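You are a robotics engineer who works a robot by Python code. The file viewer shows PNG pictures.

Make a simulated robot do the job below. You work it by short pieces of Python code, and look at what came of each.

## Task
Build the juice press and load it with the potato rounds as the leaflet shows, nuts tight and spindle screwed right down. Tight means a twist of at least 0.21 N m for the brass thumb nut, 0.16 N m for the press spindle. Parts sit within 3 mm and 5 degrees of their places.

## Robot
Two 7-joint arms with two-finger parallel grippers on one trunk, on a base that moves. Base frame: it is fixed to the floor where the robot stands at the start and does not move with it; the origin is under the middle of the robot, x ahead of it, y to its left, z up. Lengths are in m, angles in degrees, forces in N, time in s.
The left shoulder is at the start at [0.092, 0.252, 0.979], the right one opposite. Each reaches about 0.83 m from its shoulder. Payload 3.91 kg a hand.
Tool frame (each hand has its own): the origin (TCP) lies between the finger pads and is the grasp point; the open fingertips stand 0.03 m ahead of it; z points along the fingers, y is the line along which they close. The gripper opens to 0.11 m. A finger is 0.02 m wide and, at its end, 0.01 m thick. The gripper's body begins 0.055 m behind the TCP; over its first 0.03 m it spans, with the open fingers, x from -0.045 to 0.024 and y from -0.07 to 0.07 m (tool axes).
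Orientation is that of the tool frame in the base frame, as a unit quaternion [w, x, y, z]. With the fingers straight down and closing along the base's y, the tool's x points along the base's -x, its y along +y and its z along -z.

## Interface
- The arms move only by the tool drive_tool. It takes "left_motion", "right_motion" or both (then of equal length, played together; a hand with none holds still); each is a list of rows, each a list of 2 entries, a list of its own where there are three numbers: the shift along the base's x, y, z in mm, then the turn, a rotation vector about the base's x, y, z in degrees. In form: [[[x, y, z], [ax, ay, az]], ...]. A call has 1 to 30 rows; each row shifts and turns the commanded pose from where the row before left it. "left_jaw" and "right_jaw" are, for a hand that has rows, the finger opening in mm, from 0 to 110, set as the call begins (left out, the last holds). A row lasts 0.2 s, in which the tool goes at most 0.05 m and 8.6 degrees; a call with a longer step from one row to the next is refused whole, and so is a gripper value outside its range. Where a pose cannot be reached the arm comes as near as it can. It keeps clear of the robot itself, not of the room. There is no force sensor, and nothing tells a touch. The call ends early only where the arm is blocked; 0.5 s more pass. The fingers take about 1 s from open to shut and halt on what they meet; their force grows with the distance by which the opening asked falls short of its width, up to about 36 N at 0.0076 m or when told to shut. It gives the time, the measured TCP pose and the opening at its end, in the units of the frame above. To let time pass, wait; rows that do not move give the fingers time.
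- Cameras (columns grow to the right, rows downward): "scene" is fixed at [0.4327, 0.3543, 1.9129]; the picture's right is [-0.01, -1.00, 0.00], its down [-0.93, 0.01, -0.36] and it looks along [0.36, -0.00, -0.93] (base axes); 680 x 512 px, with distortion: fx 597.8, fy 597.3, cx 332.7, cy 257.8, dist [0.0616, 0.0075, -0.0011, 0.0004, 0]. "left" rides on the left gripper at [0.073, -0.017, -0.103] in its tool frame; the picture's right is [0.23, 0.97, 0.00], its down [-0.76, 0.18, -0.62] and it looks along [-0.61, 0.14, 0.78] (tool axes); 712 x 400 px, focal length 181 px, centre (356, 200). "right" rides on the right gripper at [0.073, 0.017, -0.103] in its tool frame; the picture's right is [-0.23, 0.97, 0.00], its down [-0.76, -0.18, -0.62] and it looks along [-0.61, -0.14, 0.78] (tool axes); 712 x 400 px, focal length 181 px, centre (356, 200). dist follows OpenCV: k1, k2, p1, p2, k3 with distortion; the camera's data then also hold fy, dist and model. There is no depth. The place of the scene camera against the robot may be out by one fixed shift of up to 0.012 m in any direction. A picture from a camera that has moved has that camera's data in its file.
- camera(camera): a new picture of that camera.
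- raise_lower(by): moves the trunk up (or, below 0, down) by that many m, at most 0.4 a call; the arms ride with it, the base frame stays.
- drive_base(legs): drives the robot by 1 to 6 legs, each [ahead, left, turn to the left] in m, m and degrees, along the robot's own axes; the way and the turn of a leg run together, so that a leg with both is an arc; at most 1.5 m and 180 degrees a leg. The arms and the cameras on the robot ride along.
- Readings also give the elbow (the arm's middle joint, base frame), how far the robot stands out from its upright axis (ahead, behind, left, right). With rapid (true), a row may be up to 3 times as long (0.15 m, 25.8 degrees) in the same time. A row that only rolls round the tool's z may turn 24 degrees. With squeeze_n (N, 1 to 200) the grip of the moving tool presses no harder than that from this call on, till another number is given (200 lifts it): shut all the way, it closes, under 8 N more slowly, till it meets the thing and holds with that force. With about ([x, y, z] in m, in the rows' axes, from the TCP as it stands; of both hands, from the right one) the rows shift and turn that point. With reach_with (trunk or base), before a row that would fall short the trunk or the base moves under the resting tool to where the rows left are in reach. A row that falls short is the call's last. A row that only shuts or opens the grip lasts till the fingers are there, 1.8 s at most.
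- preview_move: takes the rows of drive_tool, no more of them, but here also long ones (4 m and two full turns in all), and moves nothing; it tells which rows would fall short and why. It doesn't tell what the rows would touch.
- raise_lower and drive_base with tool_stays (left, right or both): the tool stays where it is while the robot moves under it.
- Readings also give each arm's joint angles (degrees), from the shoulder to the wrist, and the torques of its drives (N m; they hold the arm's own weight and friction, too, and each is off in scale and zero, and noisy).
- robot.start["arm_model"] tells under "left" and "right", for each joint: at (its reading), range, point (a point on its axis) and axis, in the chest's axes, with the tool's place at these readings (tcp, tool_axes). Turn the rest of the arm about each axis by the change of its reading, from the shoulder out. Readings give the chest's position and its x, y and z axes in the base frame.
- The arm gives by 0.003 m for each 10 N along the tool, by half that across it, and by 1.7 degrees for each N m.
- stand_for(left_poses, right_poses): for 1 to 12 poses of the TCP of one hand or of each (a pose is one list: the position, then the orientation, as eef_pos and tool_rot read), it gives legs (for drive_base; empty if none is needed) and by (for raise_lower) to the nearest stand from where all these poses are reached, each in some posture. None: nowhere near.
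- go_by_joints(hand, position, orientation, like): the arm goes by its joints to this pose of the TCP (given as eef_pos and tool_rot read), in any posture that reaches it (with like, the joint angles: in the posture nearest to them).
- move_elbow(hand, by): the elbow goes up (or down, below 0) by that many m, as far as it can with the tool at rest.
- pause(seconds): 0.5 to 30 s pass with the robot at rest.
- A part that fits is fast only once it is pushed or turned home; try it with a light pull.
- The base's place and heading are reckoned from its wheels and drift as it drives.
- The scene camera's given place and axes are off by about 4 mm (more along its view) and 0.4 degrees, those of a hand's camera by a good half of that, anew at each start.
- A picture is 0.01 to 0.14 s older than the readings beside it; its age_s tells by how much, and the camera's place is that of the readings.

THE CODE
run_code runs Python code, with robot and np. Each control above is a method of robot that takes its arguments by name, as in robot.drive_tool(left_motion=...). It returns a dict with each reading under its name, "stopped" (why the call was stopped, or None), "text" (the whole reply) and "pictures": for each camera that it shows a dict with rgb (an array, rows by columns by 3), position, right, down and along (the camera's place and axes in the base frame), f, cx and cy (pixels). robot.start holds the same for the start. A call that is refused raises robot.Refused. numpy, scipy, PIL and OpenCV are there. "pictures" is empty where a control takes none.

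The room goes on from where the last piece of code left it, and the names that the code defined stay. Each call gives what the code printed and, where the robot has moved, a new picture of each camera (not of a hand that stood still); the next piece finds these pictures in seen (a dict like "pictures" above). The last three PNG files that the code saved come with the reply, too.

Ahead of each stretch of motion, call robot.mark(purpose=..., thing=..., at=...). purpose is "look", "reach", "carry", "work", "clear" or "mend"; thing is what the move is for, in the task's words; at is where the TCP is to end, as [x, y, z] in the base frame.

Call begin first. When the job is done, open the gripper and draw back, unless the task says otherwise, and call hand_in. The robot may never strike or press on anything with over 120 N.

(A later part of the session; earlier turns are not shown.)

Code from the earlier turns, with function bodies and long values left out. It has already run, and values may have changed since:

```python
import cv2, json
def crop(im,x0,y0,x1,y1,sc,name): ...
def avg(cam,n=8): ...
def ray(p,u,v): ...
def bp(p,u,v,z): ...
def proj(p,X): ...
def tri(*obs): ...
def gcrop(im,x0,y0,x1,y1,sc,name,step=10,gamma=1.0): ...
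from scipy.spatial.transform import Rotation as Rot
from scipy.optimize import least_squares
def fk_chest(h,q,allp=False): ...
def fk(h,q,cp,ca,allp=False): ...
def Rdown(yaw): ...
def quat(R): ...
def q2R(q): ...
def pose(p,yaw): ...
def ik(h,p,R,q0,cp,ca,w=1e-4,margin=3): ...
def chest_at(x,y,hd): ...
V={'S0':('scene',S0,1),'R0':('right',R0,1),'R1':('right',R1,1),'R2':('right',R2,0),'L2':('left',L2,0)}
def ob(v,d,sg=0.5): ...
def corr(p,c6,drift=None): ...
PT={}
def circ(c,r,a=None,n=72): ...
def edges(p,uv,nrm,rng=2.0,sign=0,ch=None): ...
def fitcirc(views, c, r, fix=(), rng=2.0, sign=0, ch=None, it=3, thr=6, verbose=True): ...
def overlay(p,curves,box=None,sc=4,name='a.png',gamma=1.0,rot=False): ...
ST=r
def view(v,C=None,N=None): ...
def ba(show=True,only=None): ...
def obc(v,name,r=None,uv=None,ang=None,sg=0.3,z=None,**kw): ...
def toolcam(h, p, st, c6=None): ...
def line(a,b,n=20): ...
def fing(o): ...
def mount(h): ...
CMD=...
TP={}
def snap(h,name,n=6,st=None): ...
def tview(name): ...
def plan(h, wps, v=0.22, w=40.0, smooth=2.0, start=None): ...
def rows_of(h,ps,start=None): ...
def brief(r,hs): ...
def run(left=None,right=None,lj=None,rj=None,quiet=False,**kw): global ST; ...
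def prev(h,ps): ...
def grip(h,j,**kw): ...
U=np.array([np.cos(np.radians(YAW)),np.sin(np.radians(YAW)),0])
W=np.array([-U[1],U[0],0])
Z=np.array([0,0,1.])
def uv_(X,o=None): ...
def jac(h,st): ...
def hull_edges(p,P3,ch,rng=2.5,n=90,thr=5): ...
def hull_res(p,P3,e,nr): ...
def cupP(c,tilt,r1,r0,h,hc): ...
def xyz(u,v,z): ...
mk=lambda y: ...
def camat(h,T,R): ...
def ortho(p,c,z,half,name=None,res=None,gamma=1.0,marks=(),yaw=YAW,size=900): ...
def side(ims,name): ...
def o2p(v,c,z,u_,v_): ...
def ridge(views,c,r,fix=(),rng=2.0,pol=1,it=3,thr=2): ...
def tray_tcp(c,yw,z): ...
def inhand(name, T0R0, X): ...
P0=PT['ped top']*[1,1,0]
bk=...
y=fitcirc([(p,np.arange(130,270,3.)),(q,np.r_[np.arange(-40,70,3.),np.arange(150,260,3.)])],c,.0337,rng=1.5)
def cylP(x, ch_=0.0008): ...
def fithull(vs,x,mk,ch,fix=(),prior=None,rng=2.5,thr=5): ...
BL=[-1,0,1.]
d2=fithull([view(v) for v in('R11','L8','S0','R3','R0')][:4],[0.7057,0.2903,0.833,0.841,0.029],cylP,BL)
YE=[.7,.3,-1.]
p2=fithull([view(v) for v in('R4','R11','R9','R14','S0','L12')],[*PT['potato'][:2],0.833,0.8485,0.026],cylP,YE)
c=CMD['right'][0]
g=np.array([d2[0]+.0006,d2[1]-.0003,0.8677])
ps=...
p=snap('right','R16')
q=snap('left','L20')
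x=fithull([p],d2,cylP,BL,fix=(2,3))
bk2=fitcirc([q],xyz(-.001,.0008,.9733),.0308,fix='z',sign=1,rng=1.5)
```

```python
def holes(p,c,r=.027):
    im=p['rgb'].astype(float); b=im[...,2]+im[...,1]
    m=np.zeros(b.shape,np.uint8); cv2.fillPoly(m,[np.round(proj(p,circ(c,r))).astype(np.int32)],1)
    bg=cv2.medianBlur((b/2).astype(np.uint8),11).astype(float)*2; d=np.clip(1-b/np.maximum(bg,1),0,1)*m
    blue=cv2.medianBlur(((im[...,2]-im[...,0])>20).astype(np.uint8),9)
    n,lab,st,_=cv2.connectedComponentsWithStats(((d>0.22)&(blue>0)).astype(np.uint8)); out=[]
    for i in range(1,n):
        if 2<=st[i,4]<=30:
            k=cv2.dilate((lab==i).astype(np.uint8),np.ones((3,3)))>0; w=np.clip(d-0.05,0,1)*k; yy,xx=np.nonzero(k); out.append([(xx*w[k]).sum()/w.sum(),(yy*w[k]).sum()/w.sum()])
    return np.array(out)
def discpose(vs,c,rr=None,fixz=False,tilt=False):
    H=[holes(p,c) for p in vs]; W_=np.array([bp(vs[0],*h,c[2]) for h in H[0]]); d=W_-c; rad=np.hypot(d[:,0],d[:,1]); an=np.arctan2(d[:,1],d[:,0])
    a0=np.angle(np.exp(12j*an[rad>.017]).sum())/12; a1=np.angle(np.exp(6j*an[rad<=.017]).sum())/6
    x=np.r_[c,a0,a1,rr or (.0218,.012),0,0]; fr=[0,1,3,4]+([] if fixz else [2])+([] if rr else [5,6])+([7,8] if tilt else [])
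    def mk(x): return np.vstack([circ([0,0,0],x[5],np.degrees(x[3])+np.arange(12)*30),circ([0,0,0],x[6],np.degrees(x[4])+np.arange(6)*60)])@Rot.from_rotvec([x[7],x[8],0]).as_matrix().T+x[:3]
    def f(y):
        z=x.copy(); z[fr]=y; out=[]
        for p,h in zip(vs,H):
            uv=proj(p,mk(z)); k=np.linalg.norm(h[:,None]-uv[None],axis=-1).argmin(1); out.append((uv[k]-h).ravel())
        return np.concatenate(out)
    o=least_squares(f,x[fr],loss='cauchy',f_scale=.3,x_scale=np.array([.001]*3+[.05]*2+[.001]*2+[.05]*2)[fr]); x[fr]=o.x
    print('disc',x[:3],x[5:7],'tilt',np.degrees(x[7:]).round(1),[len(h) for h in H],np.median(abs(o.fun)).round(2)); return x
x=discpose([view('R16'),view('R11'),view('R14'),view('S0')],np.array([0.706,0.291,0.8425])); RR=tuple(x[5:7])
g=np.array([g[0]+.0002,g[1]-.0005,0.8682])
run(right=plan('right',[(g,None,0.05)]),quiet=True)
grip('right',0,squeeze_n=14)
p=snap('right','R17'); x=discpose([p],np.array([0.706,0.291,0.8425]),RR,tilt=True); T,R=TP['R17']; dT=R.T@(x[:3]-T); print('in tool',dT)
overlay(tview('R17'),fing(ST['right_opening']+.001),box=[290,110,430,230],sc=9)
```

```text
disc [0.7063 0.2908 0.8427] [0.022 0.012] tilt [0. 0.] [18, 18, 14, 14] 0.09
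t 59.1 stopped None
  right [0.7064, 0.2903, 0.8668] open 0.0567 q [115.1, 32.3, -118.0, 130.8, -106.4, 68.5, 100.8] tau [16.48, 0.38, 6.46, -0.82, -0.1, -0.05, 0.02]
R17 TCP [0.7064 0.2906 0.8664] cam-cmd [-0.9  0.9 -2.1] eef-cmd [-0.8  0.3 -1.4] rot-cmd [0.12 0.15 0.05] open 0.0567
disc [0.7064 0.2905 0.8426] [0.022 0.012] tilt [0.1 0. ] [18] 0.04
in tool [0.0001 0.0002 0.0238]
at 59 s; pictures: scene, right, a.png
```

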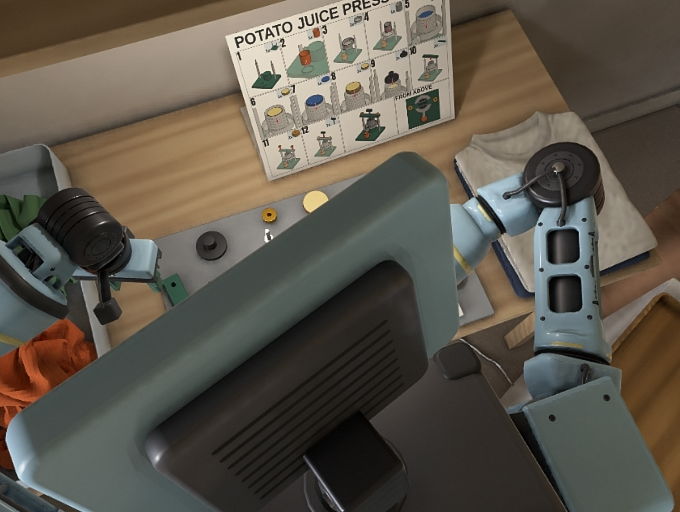

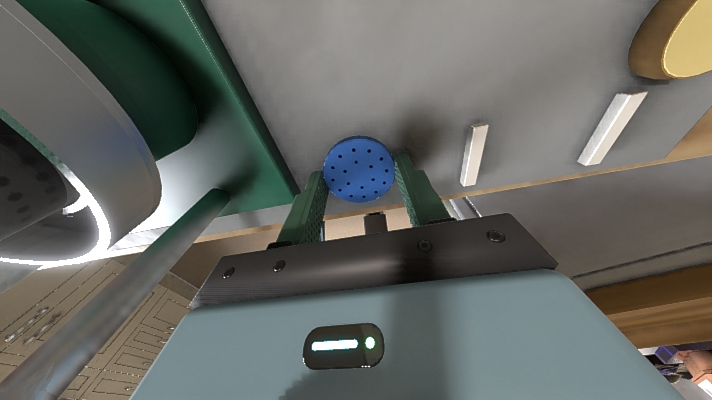

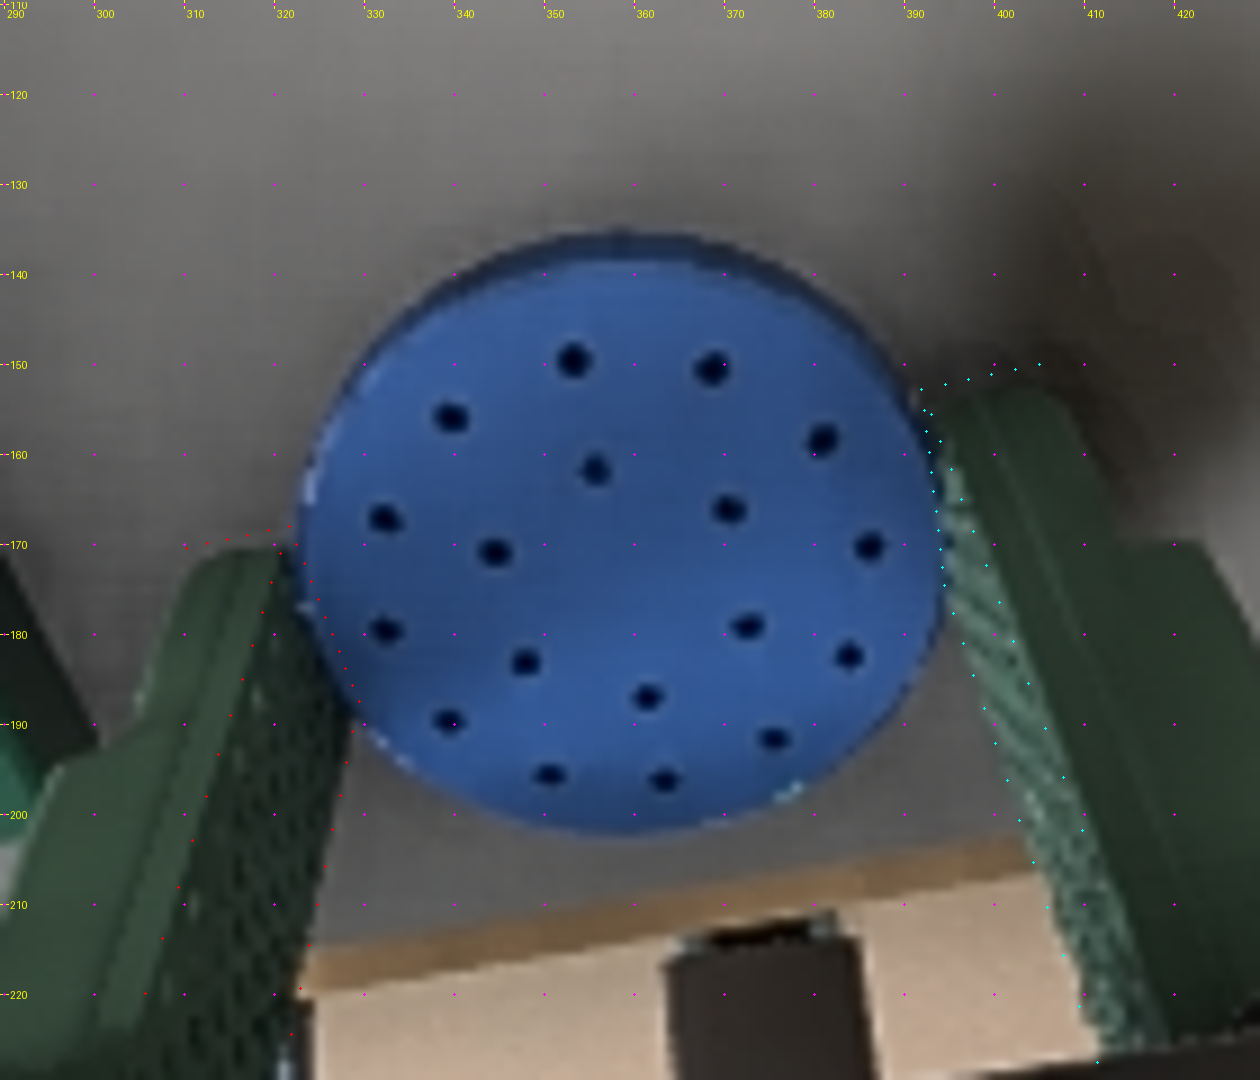

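```python
BU,BV,BZ=-0.001,0.0008,0.9733
robot.mark(purpose='carry',thing='blue drain disc',at=list(map(float,xyz(BU,BV,1.005))))
c=CMD['right'][0]
ps=plan('right',[(c+[0,0,0.03],None,0.12),(c+[0.003,-0.004,0.11],None),(xyz(-0.03,-0.095,1.03),None),(xyz(BU+.0007,BV-.008,1.028),None,.18),(xyz(BU+.0007,BV-.0003,1.0135),None,0.06)])
run(right=ps)
p=snap('right','R18'); q=snap('left','L21')
T,R=TP['R18']; x=discpose([p],T+R@dT,RR,tilt=True); print(uv_(x[:3]),'tool',R.T@(x[:3]-T))
x2=discpose([p,q],T+R@dT,RR); print(uv_(x2[:3]))
mk_=[circ(xyz(BU,BV,BZ),.0308),circ(xyz(BU,BV,BZ),.0338),circ(x2[:3]-[0,0,.009],.029)]
side([ortho(v,xyz(BU,BV,0),BZ,0.05,size=900,gamma=.8,marks=mk_) for v in (p,q)],'a.png')
```

```text
t 61.6 stopped None
  right [0.7493, 0.4315, 1.0132] open 0.0567 q [127.8, 14.6, -102.3, 105.7, -77.7, 78.1, 88.1] tau [19.41, 1.57, 7.82, -3.35, -0.17, -0.12, 0.04]
R18 TCP [0.7497 0.4313 1.0123] cam-cmd [-0.9  0.6 -2.1] eef-cmd [-1.6  1.  -0.3] rot-cmd [0.18 0.06 0.07] open 0.0567
L21 TCP [0.7288 0.6466 1.0803] cam-cmd [ 0.9  1.3 -0.2] eef-cmd [-0.8 -0.1  0.7] rot-cmd [0.01 0.05 0.05] open 0.0508
disc [0.7498 0.4312 0.9885] [0.022 0.012] tilt [ 0.2 -0.1] [19] 0.04
[-0.0011  0.0016  0.9885] tool [0.0001 0.0002 0.0238]
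disc [0.7498 0.4312 0.9884] [0.022 0.012] tilt [0. 0.] [19, 10] 0.1
[-0.0011  0.0016  0.9884]
at 62 s; pictures: scene, right, a.png
```

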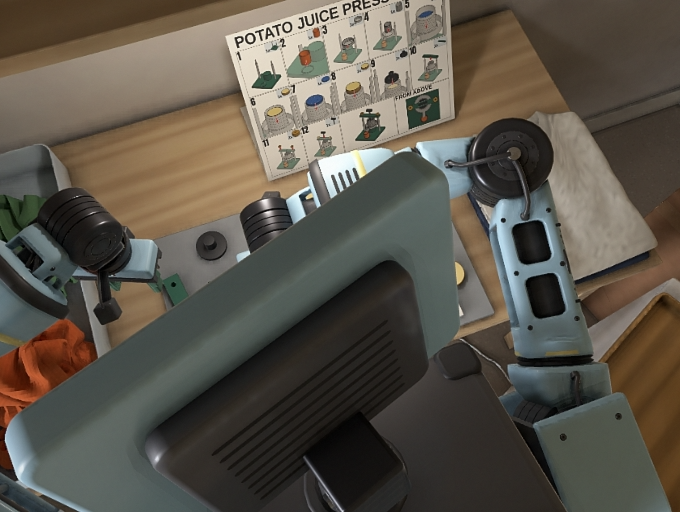

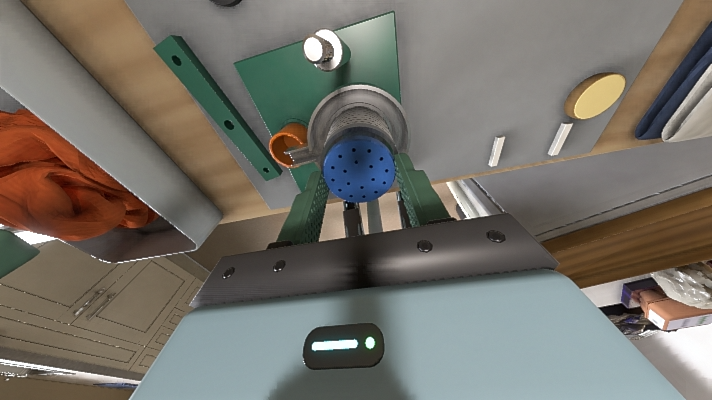

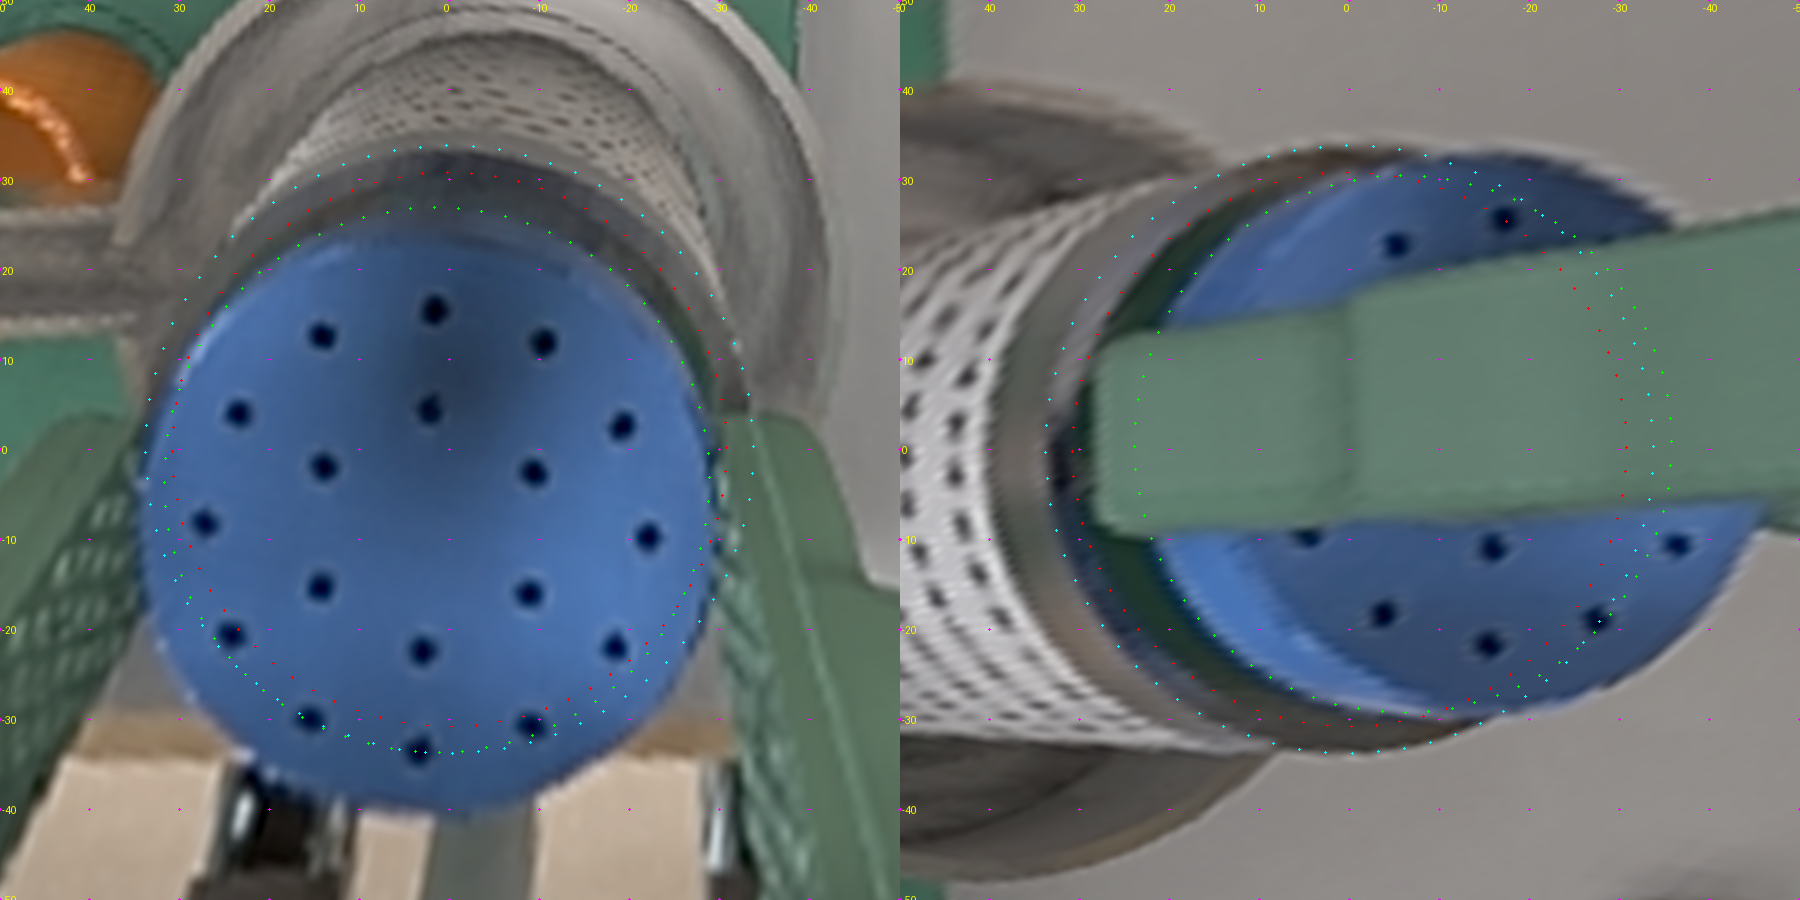

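```python
c=CMD['right'][0]
run(right=plan('right',[(c-0.0007*W-0.008*Z,None,0.03)]))
p=snap('right','R19'); q=snap('left','L22')
T,R=TP['R19']; x=discpose([p],T+R@dT,RR,tilt=True); print(uv_(x[:3]),'tool',R.T@(x[:3]-T))
mk_=[circ(xyz(BU,BV,BZ),.0308),circ(xyz(BU,BV,BZ),.0338)]
side([ortho(v,xyz(BU,BV,0),BZ,0.05,size=900,gamma=.8,marks=mk_) for v in (p,q)],'a.png')
```

```text
t 62.7 stopped None
  right [0.7503, 0.4311, 1.0051] open 0.0567 q [127.0, 14.4, -102.9, 105.8, -78.5, 77.5, 88.3] tau [19.3, 1.07, 7.8, -3.37, -0.16, -0.07, 0.05]
R19 TCP [0.7501 0.4311 1.0051] cam-cmd [-1.2  1.2 -0.5] eef-cmd [-0.8  1.2 -0.4] rot-cmd [0.15 0.1  0.11] open 0.0567
L22 TCP [0.7288 0.6466 1.0803] cam-cmd [ 0.9  1.3 -0.2] eef-cmd [-0.9  0.   0.7] rot-cmd [0.   0.05 0.06] open 0.0508
disc [0.7502 0.431  0.9812] [0.022 0.012] tilt [ 0.2 -0. ] [18] 0.04
[-0.0008  0.0012  0.9812] tool [0.0001 0.0002 0.0238]
at 63 s; pictures: scene, right, a.png
```

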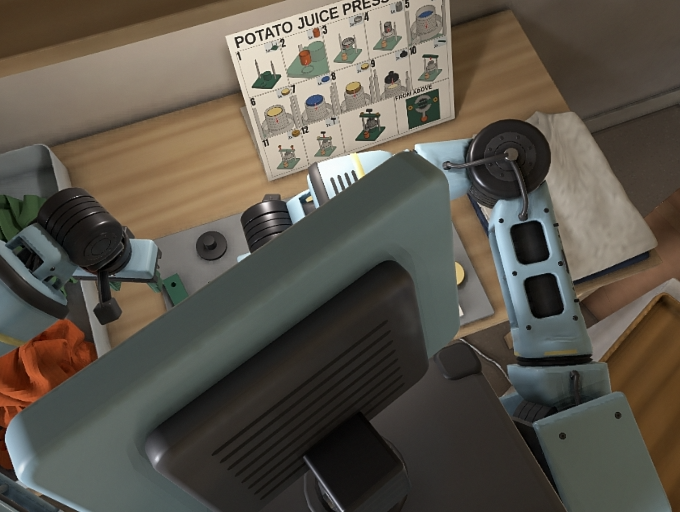

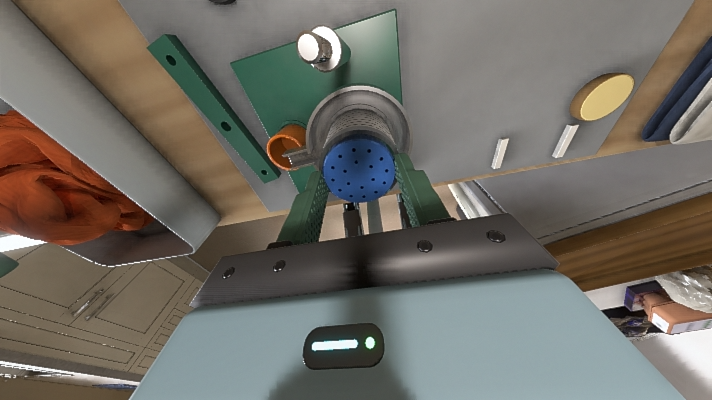

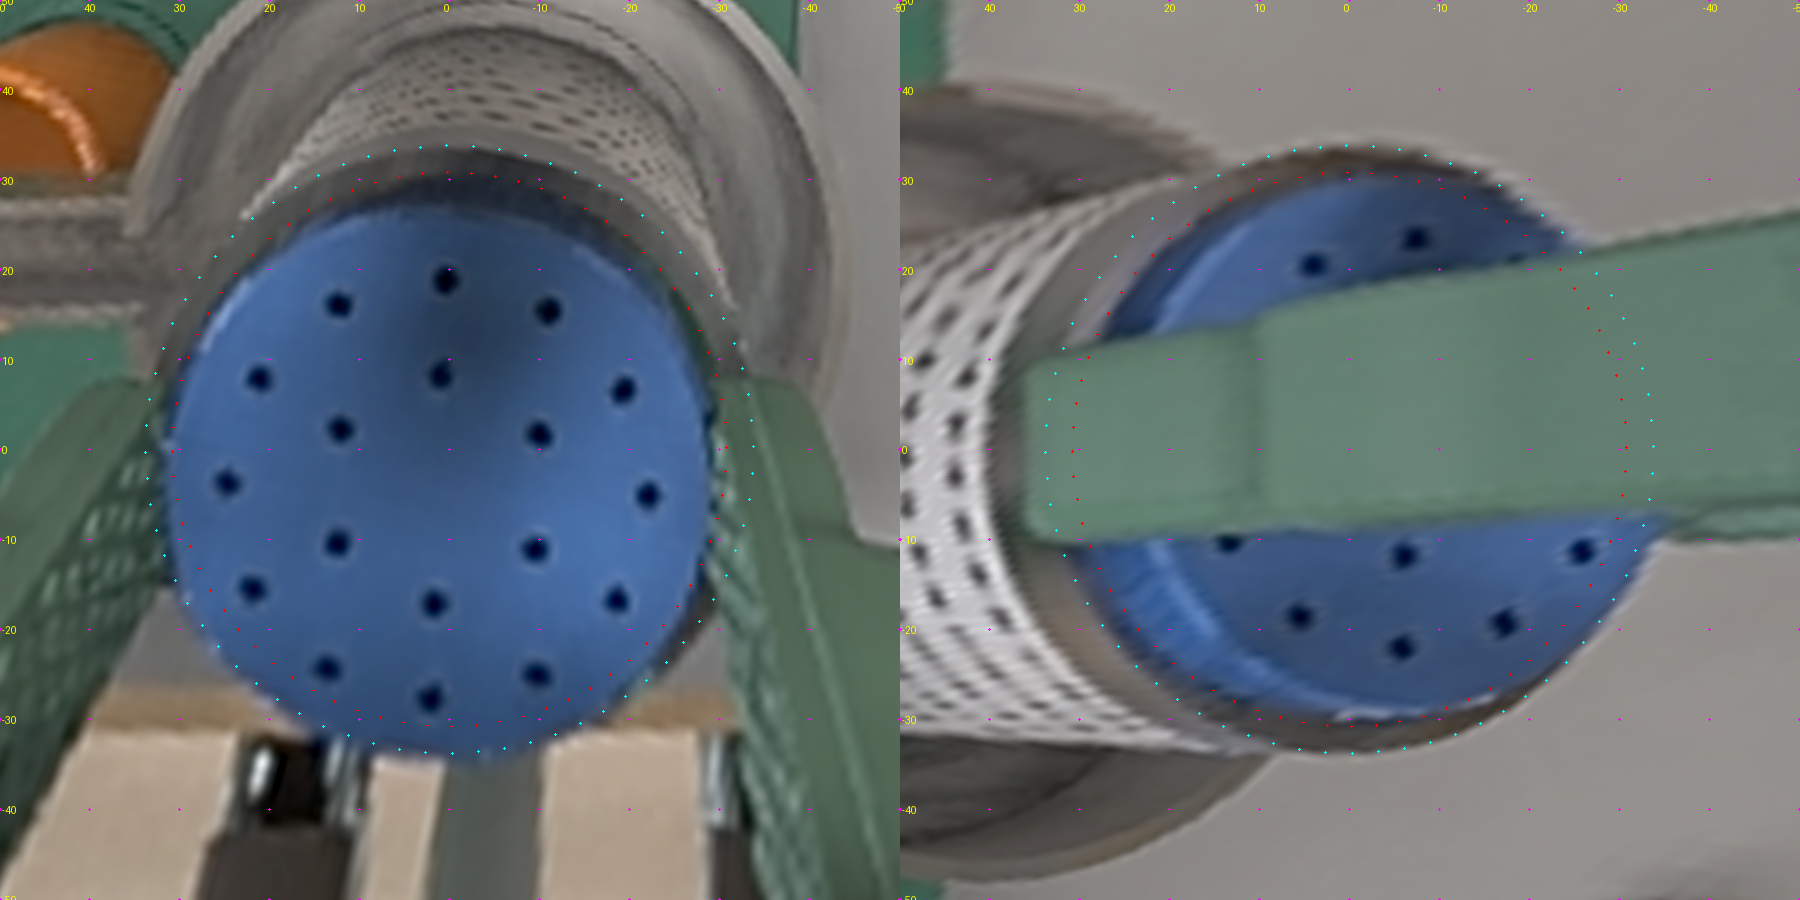

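```python
c=CMD['right'][0];R=CMD['right'][1]
run(right=[(c-0.0012*Z-0.0002*W,R)],quiet=True); DROP=CMD['right'][0].copy()
robot.mark(purpose='clear',thing='blue drain disc',at=list(map(float,DROP)))
grip('right',72)
p=snap('right','R20'); q=snap('left','L23')
overlay(p,[circ(xyz(BU,BV,BZ),.0308),circ(xyz(BU,BV,.9157),.029)],sc=None,gamma=.7)
```

```text
t 63.7 stopped None
  right [0.7502, 0.4295, 1.0038] open 0.0718 q [126.9, 14.6, -103.0, 106.1, -78.7, 77.3, 88.4] tau [19.39, 1.68, 7.82, -3.57, -0.09, -0.03, 0.01]
R20 TCP [0.7499 0.4303 1.0029] cam-cmd [-1.6  1.4 -2.4] eef-cmd [-1.  -0.2 -0.5] rot-cmd [0.18 0.02 0.14] open 0.0718
L23 TCP [0.7288 0.6466 1.0803] cam-cmd [ 0.9  1.3 -0.2] eef-cmd [-0.8 -0.1  0.7] rot-cmd [0.   0.05 0.06] open 0.0508
at 64 s; pictures: scene, right, a.png
```

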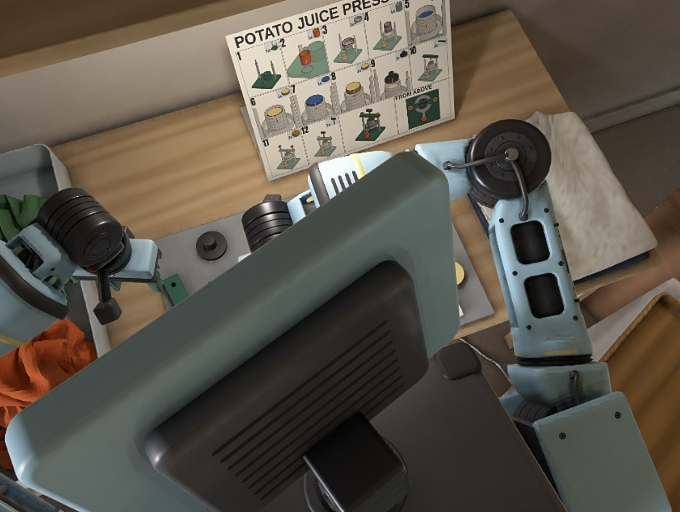

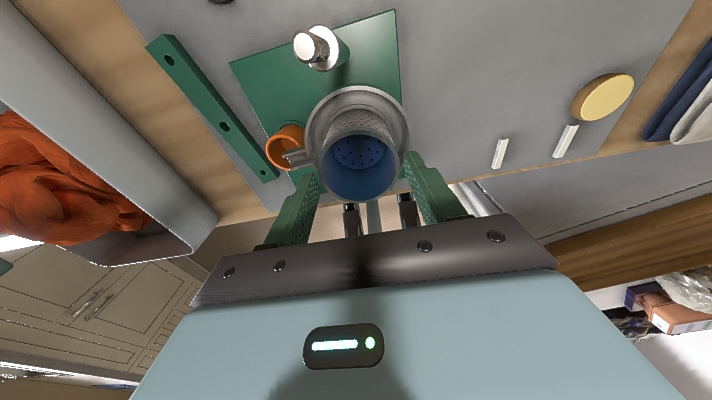

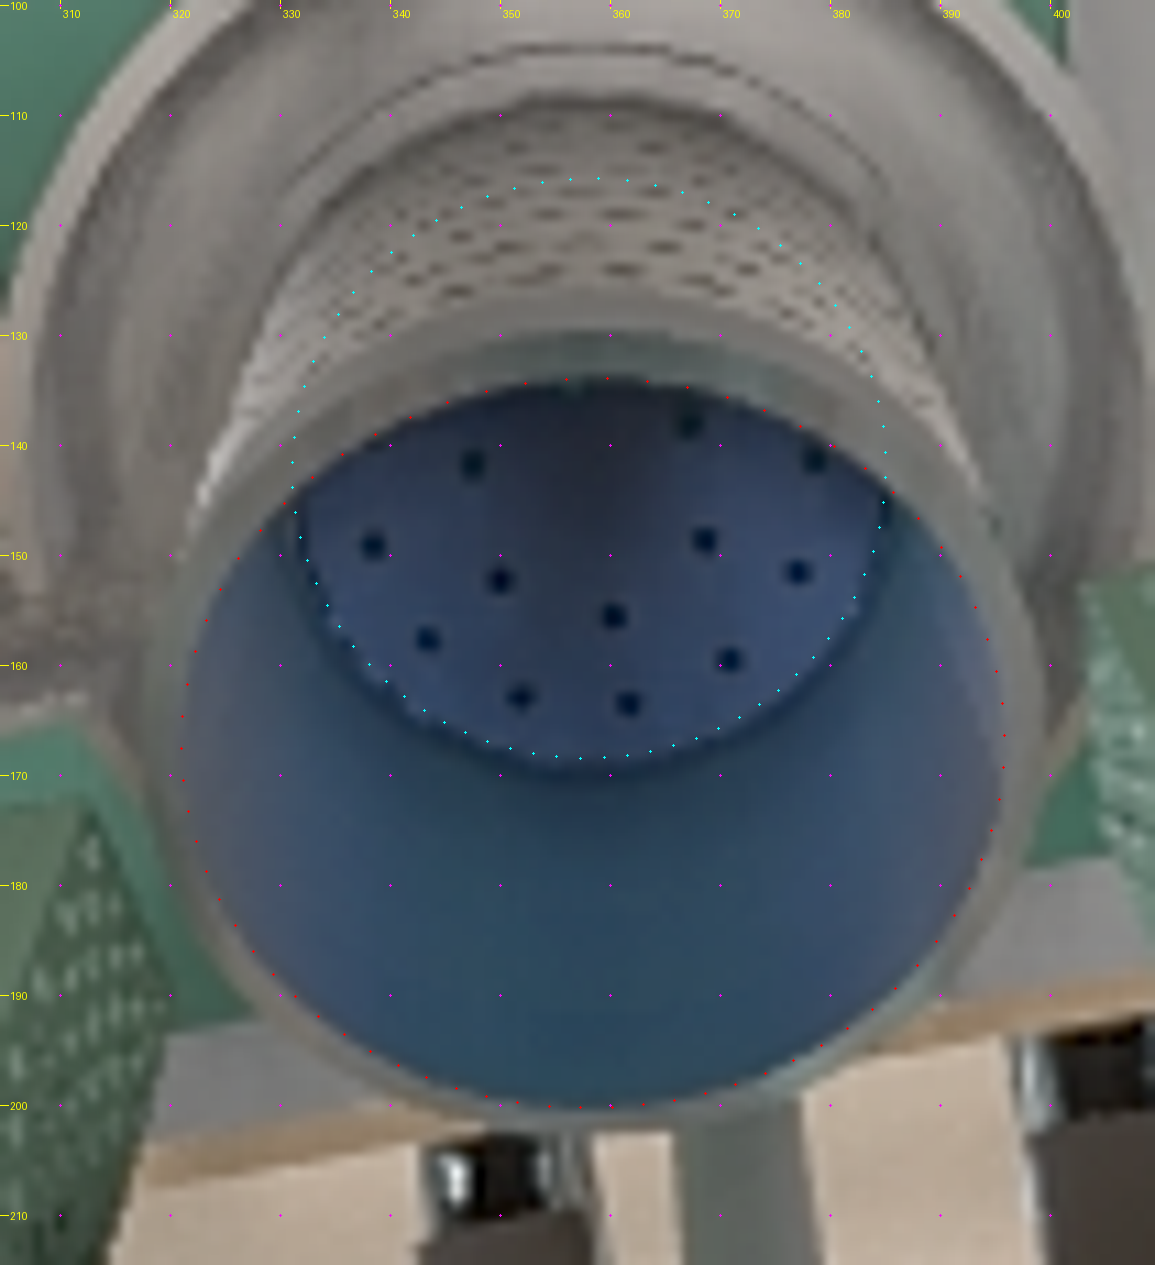

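```python
g=np.array([p2[0]+.0009,p2[1]-.0007,0.8735])
robot.mark(purpose='reach',thing='potato round',at=list(map(float,g)))
c=CMD['right'][0]
ps=plan('right',[(c+[0,0,0.02],None,0.15),(xyz(-0.005,-0.11,1.025),None),((g[0]-.003,g[1]+0.02,0.94),None),((g[0],g[1],0.90),None,.15),(g,None,0.07)])
run(right=ps,rj=72)
p=snap('right','R21')
x=fitcirc([p],PT['potato'],.0253,fix='r',sign=-1); T,R=TP['R21']; print(R.T@(x[:3]-T))
x=fitcirc([p],PT['potato'],.0253,fix='z',sign=-1); print(R.T@(x[:3]-T))
overlay(p,[circ(x[:3],x[3])],sc=None)
```

```text
t 67.0 stopped None
  right [0.8162, 0.1235, 0.8724] open 0.0718 q [119.1, 67.5, -120.4, 125.9, -102.7, 68.9, 59.8] tau [13.42, -0.05, 6.86, -0.97, -0.13, -0.08, -0.02]
R21 TCP [0.8172 0.1239 0.8718] cam-cmd [ 0.5 -0.3 -2.2] eef-cmd [-1.5 -1.2 -1.1] rot-cmd [0.1  0.14 0.21] open 0.0718
[0.8166 0.1252 0.8484 0.0253] n 72 med res 0.11
[-0.0001 -0.0013  0.0234]
[0.8166 0.1252 0.8484 0.0253] n 72 med res 0.11
[-0.0001 -0.0013  0.0234]
at 67 s; pictures: scene, right, a.png
```

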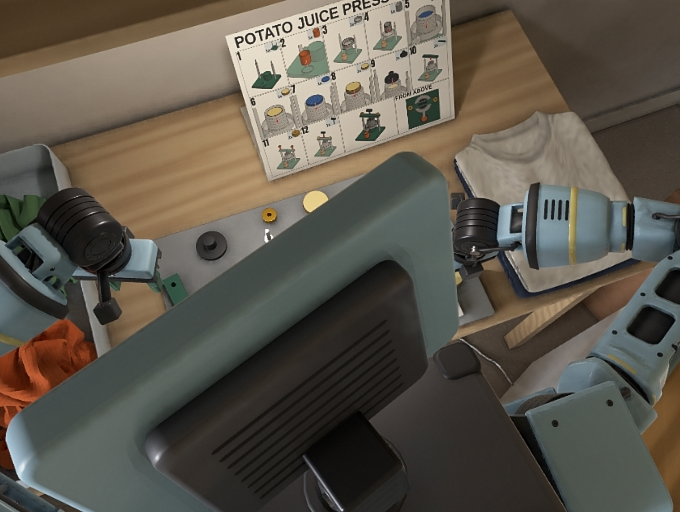

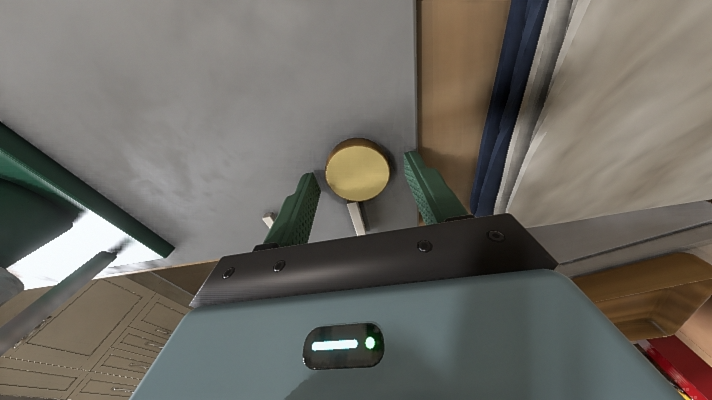

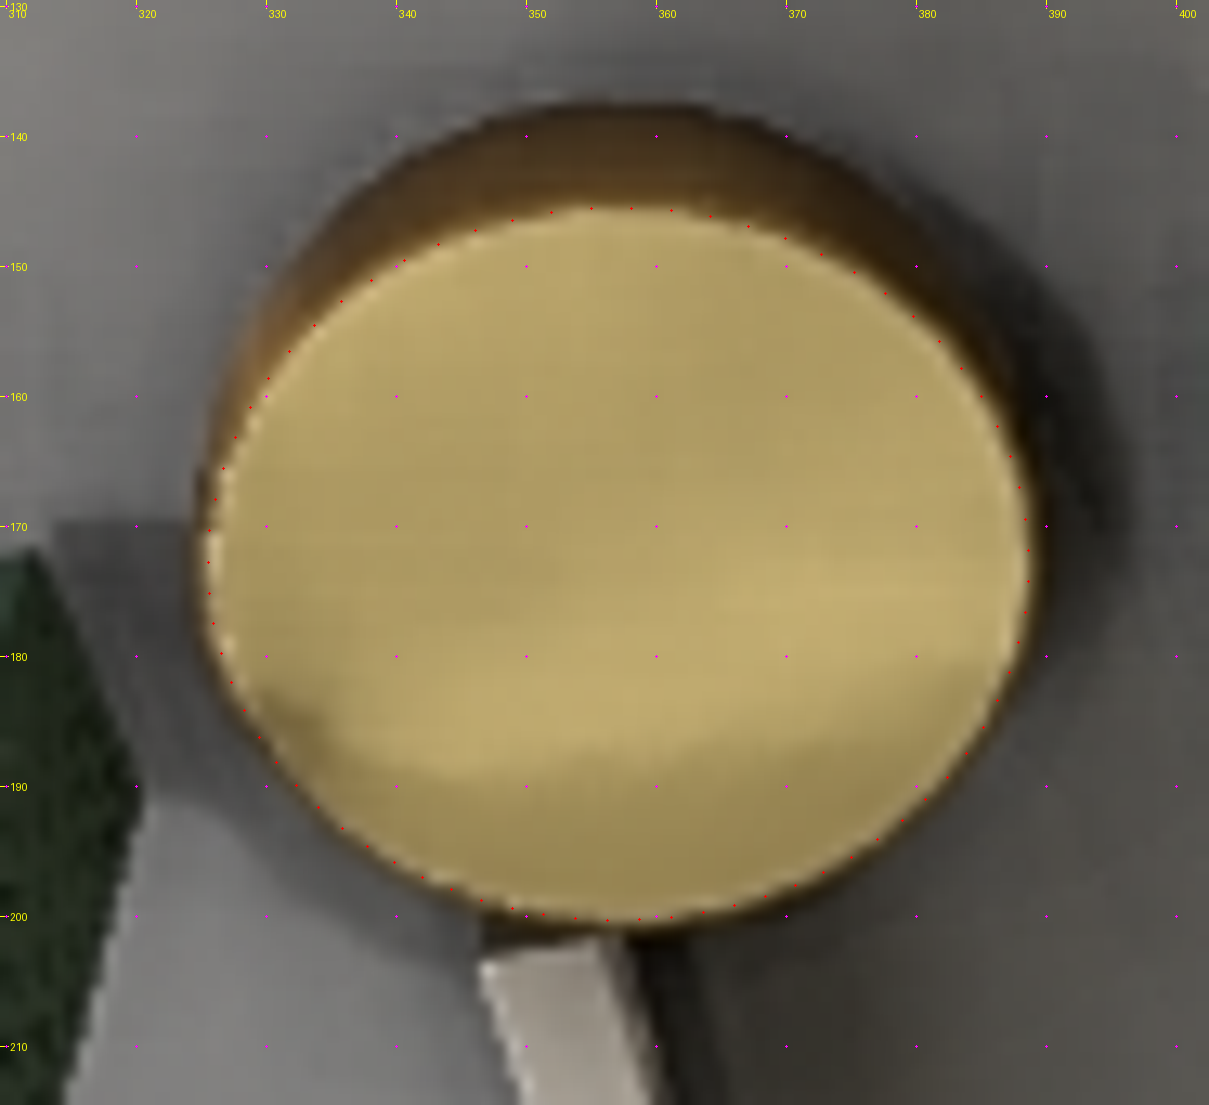

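```python
c=CMD['right'][0];R=CMD['right'][1]
run(right=[(c+0.0007*W-0.002*Z,R),(c+0.0012*W-0.0038*Z,R)],quiet=True)
grip('right',0,squeeze_n=12)
p=snap('right','R22'); T,R=TP['R22']
x=fitcirc([p],PT['potato'],.0253,fix='r',sign=-1); dT=R.T@(x[:3]-T); print(dT)
robot.mark(purpose='carry',thing='potato round',at=list(map(float,xyz(BU,BV,1.005))))
c=CMD['right'][0]
ps=plan('right',[(c+[0,0,0.03],None,0.12),(xyz(0.0,-0.2,0.99),None),(xyz(0,-0.095,1.03),None),(xyz(BU+.0007,BV-.008,1.028),None,.18),(DROP+[0,0,0.011],None,0.06)])
run(right=ps)
p=snap('right','R23'); q=snap('left','L24')
T,R=TP['R23']; x=fitcirc([p],T+R@dT,.0253,fix='r',sign=-1); print(uv_(x[:3]),'tool',R.T@(x[:3]-T))
mk_=[circ(xyz(BU,BV,BZ),.0308),circ(xyz(BU,BV,BZ),.0338),circ(x[:3],.0253)]
side([ortho(v,xyz(BU,BV,0),BZ,0.05,size=900,gamma=.8,marks=mk_) for v in (p,q)],'a.png')
```

```text
t 69.5 stopped None
  right [0.8173, 0.1256, 0.8692] open 0.0528 q [118.4, 67.1, -120.5, 125.8, -103.2, 68.4, 60.3] tau [13.66, -0.19, 6.83, -1.03, -0.11, -0.07, -0.01]
R22 TCP [0.8171 0.1264 0.8686] cam-cmd [-0.5  1.4 -1.7] eef-cmd [-0.  -0.2 -0.5] rot-cmd [0.16 0.11 0.09] open 0.0528
[0.8173 0.1265 0.8488 0.0253] n 71 med res 0.11
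[0.0003 0.0001 0.0198]
t 72.4 stopped None
  right [0.75, 0.43, 1.0138] open 0.0528 q [128.5, 14.8, -102.3, 105.9, -77.1, 78.2, 87.9] tau [19.49, 1.76, 7.93, -3.49, -0.19, -0.12, 0.04]
R23 TCP [0.7503 0.4304 1.014 ] cam-cmd [-0.7  1.  -1.1] eef-cmd [-1.2  0.3 -1.5] rot-cmd [0.14 0.13 0.14] open 0.0528
L24 TCP [0.7289 0.6465 1.0804] cam-cmd [ 1.   1.2 -0.1] eef-cmd [-0.8 -0.1  0.8] rot-cmd [0.01 0.05 0.05] open 0.0508
[0.7506 0.4305 0.9942 0.0253] n 72 med res 0.11
[-0.0006  0.0007  0.9942] tool [0.0004 0.     0.0198]
at 72 s; pictures: scene, right, a.png
```

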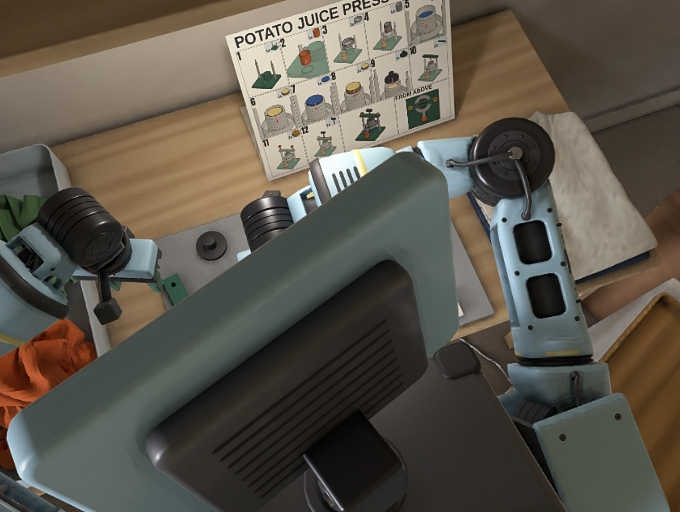

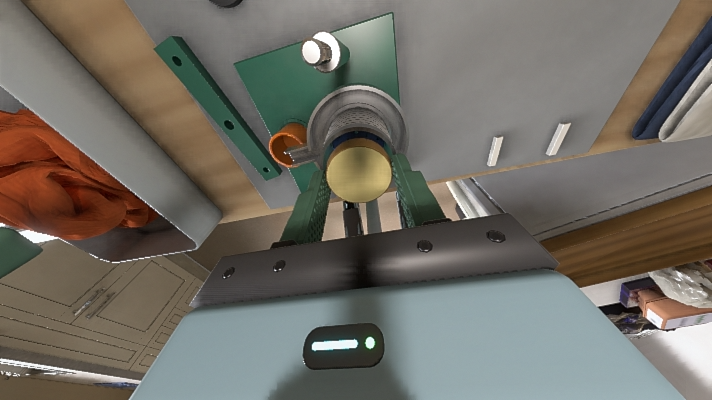

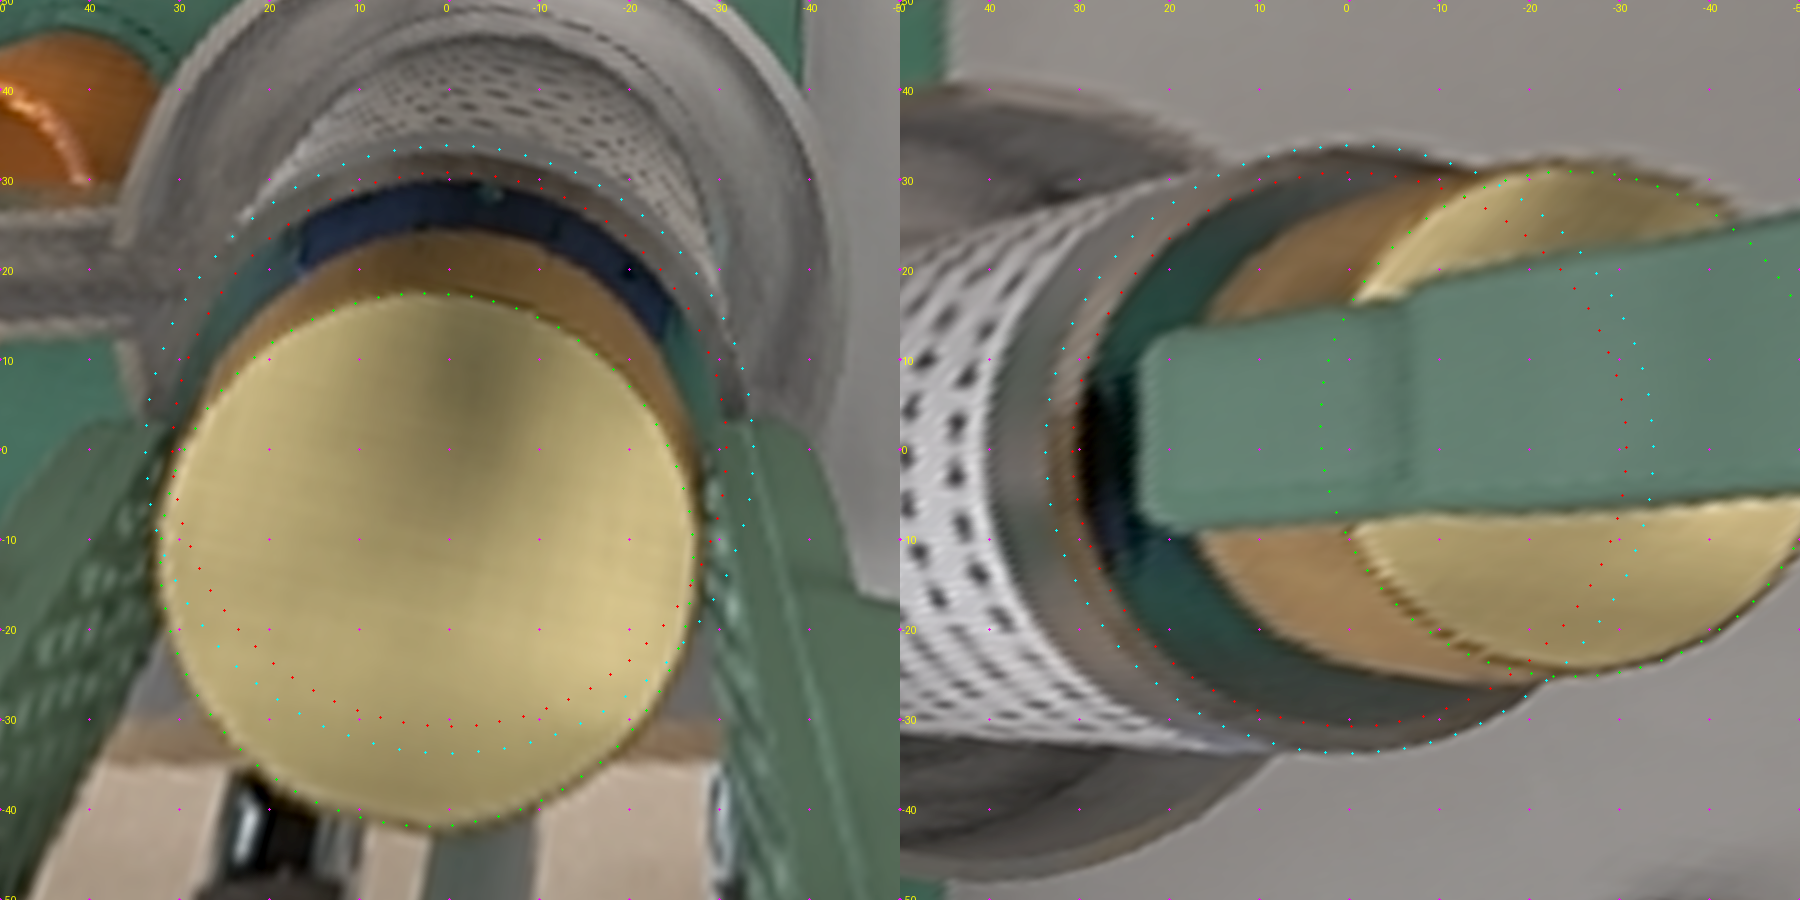

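```python
run(right=plan('right',[(DROP,None,0.04)]),quiet=True)
robot.mark(purpose='clear',thing='potato round',at=list(map(float,DROP)))
grip('right',72)
p=snap('right','R24'); q=snap('left','L25')
x=fitcirc([(p,np.arange(90,310,4.))],xyz(BU,BV,.9312),.0253,fix='zr',sign=-1,rng=4); print(uv_(x[:3]))
overlay(p,[circ(xyz(BU,BV,BZ),.0308),circ(xyz(BU,BV,.9312),.0253),circ(x[:3],x[3])],sc=None,gamma=.7)
```

```text
t 74.2 stopped None
  right [0.7507, 0.4294, 1.0042] open 0.0715 q [127.5, 14.6, -103.1, 106.0, -78.3, 77.3, 88.1] tau [19.51, 1.36, 7.86, -3.59, -0.08, -0.03, 0.01]
R24 TCP [0.7514 0.4299 1.0033] cam-cmd [ 0.9  0.6 -1.8] eef-cmd [-0.5 -0.3 -0.1] rot-cmd [0.12 0.07 0.13] open 0.0715
L25 TCP [0.7288 0.6466 1.0803] cam-cmd [ 0.9  1.3 -0.2] eef-cmd [-0.9  0.   0.7] rot-cmd [0.01 0.05 0.06] open 0.0508
[0.7517 0.43   0.9312 0.0253] n 52 med res 0.1
[ 0.0003 -0.0002  0.9312]
at 74 s; pictures: scene, right, a.png
```

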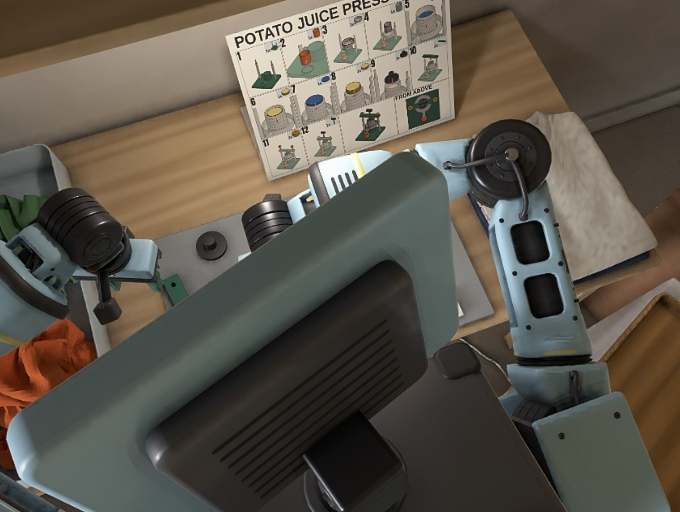

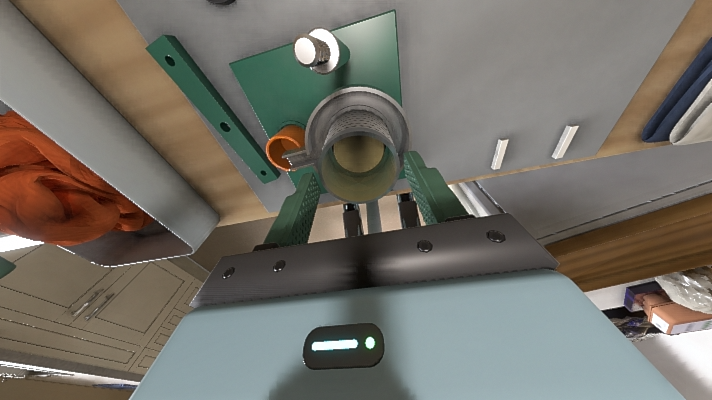

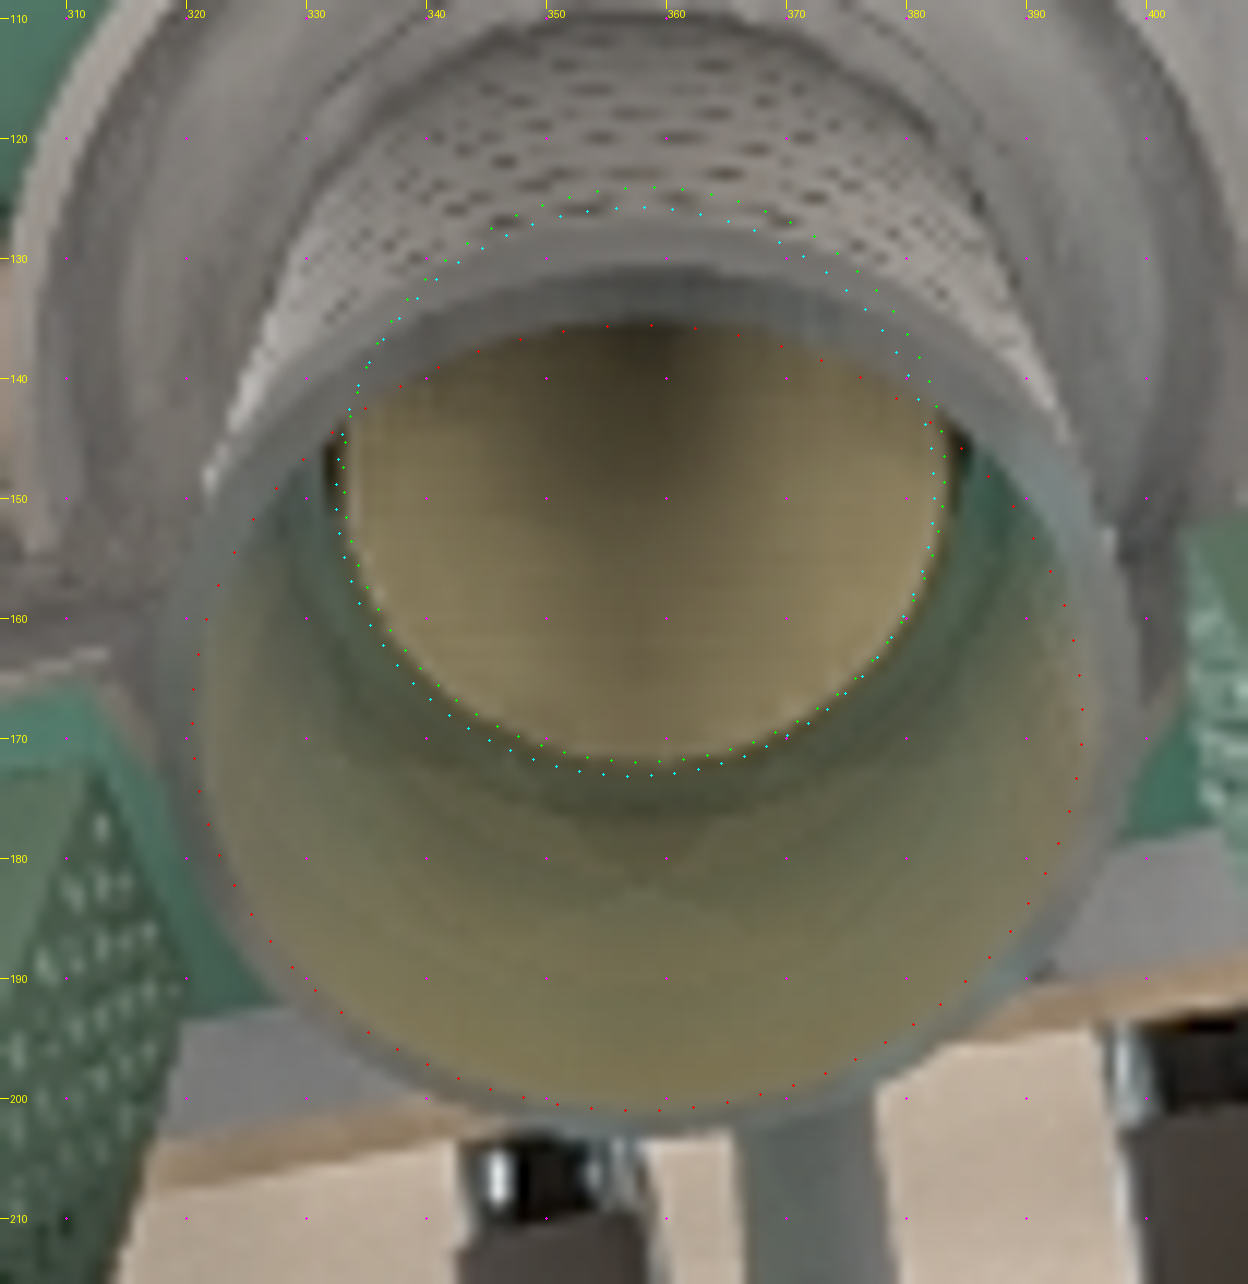

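```python
gcrop(V['L12'][1]['rgb'],85,180,185,235,14,'a.png',gamma=.8)
gcrop(V['L2'][1]['rgb'],30,105,110,145,16,'b.png',gamma=.8)
gcrop(V['L12'][1]['rgb'],100,215,220,320,8,'c.png',gamma=.8)
print('leaf bottom L',uv_(tri((view('S0'),269,180.3),(view('L3'),213,138.7),(view('R2'),354.3,166.3))[0]))
print('leaf top L',[uv_(x) for x in tri((view('S0'),225.5,36),(view('L2'),160,257))[:1]],tri((view('S0'),225.5,36),(view('L2'),160,257))[1])
print('leaf 6',uv_(tri((view('S0'),275.3,111.3),(view('L3'),132,213.5),(view('R2'),346.5,201.5))[0]))
print('leaf 7',uv_(tri((view('S0'),314.5,100.3),(view('L3'),63,201.5),(view('R2'),326,204.5))[0]))
```

```text
leaf bottom L [ 0.2793 -0.0484  0.8224]
leaf top L [array([ 0.42  , -0.0442,  1.0902])] [0.0015, 0.0015]
leaf 6 [ 0.3476 -0.0947  0.949 ]
leaf 7 [ 0.3463 -0.1739  0.9467]
at 74 s; pictures: a.png, b.png, c.png
```

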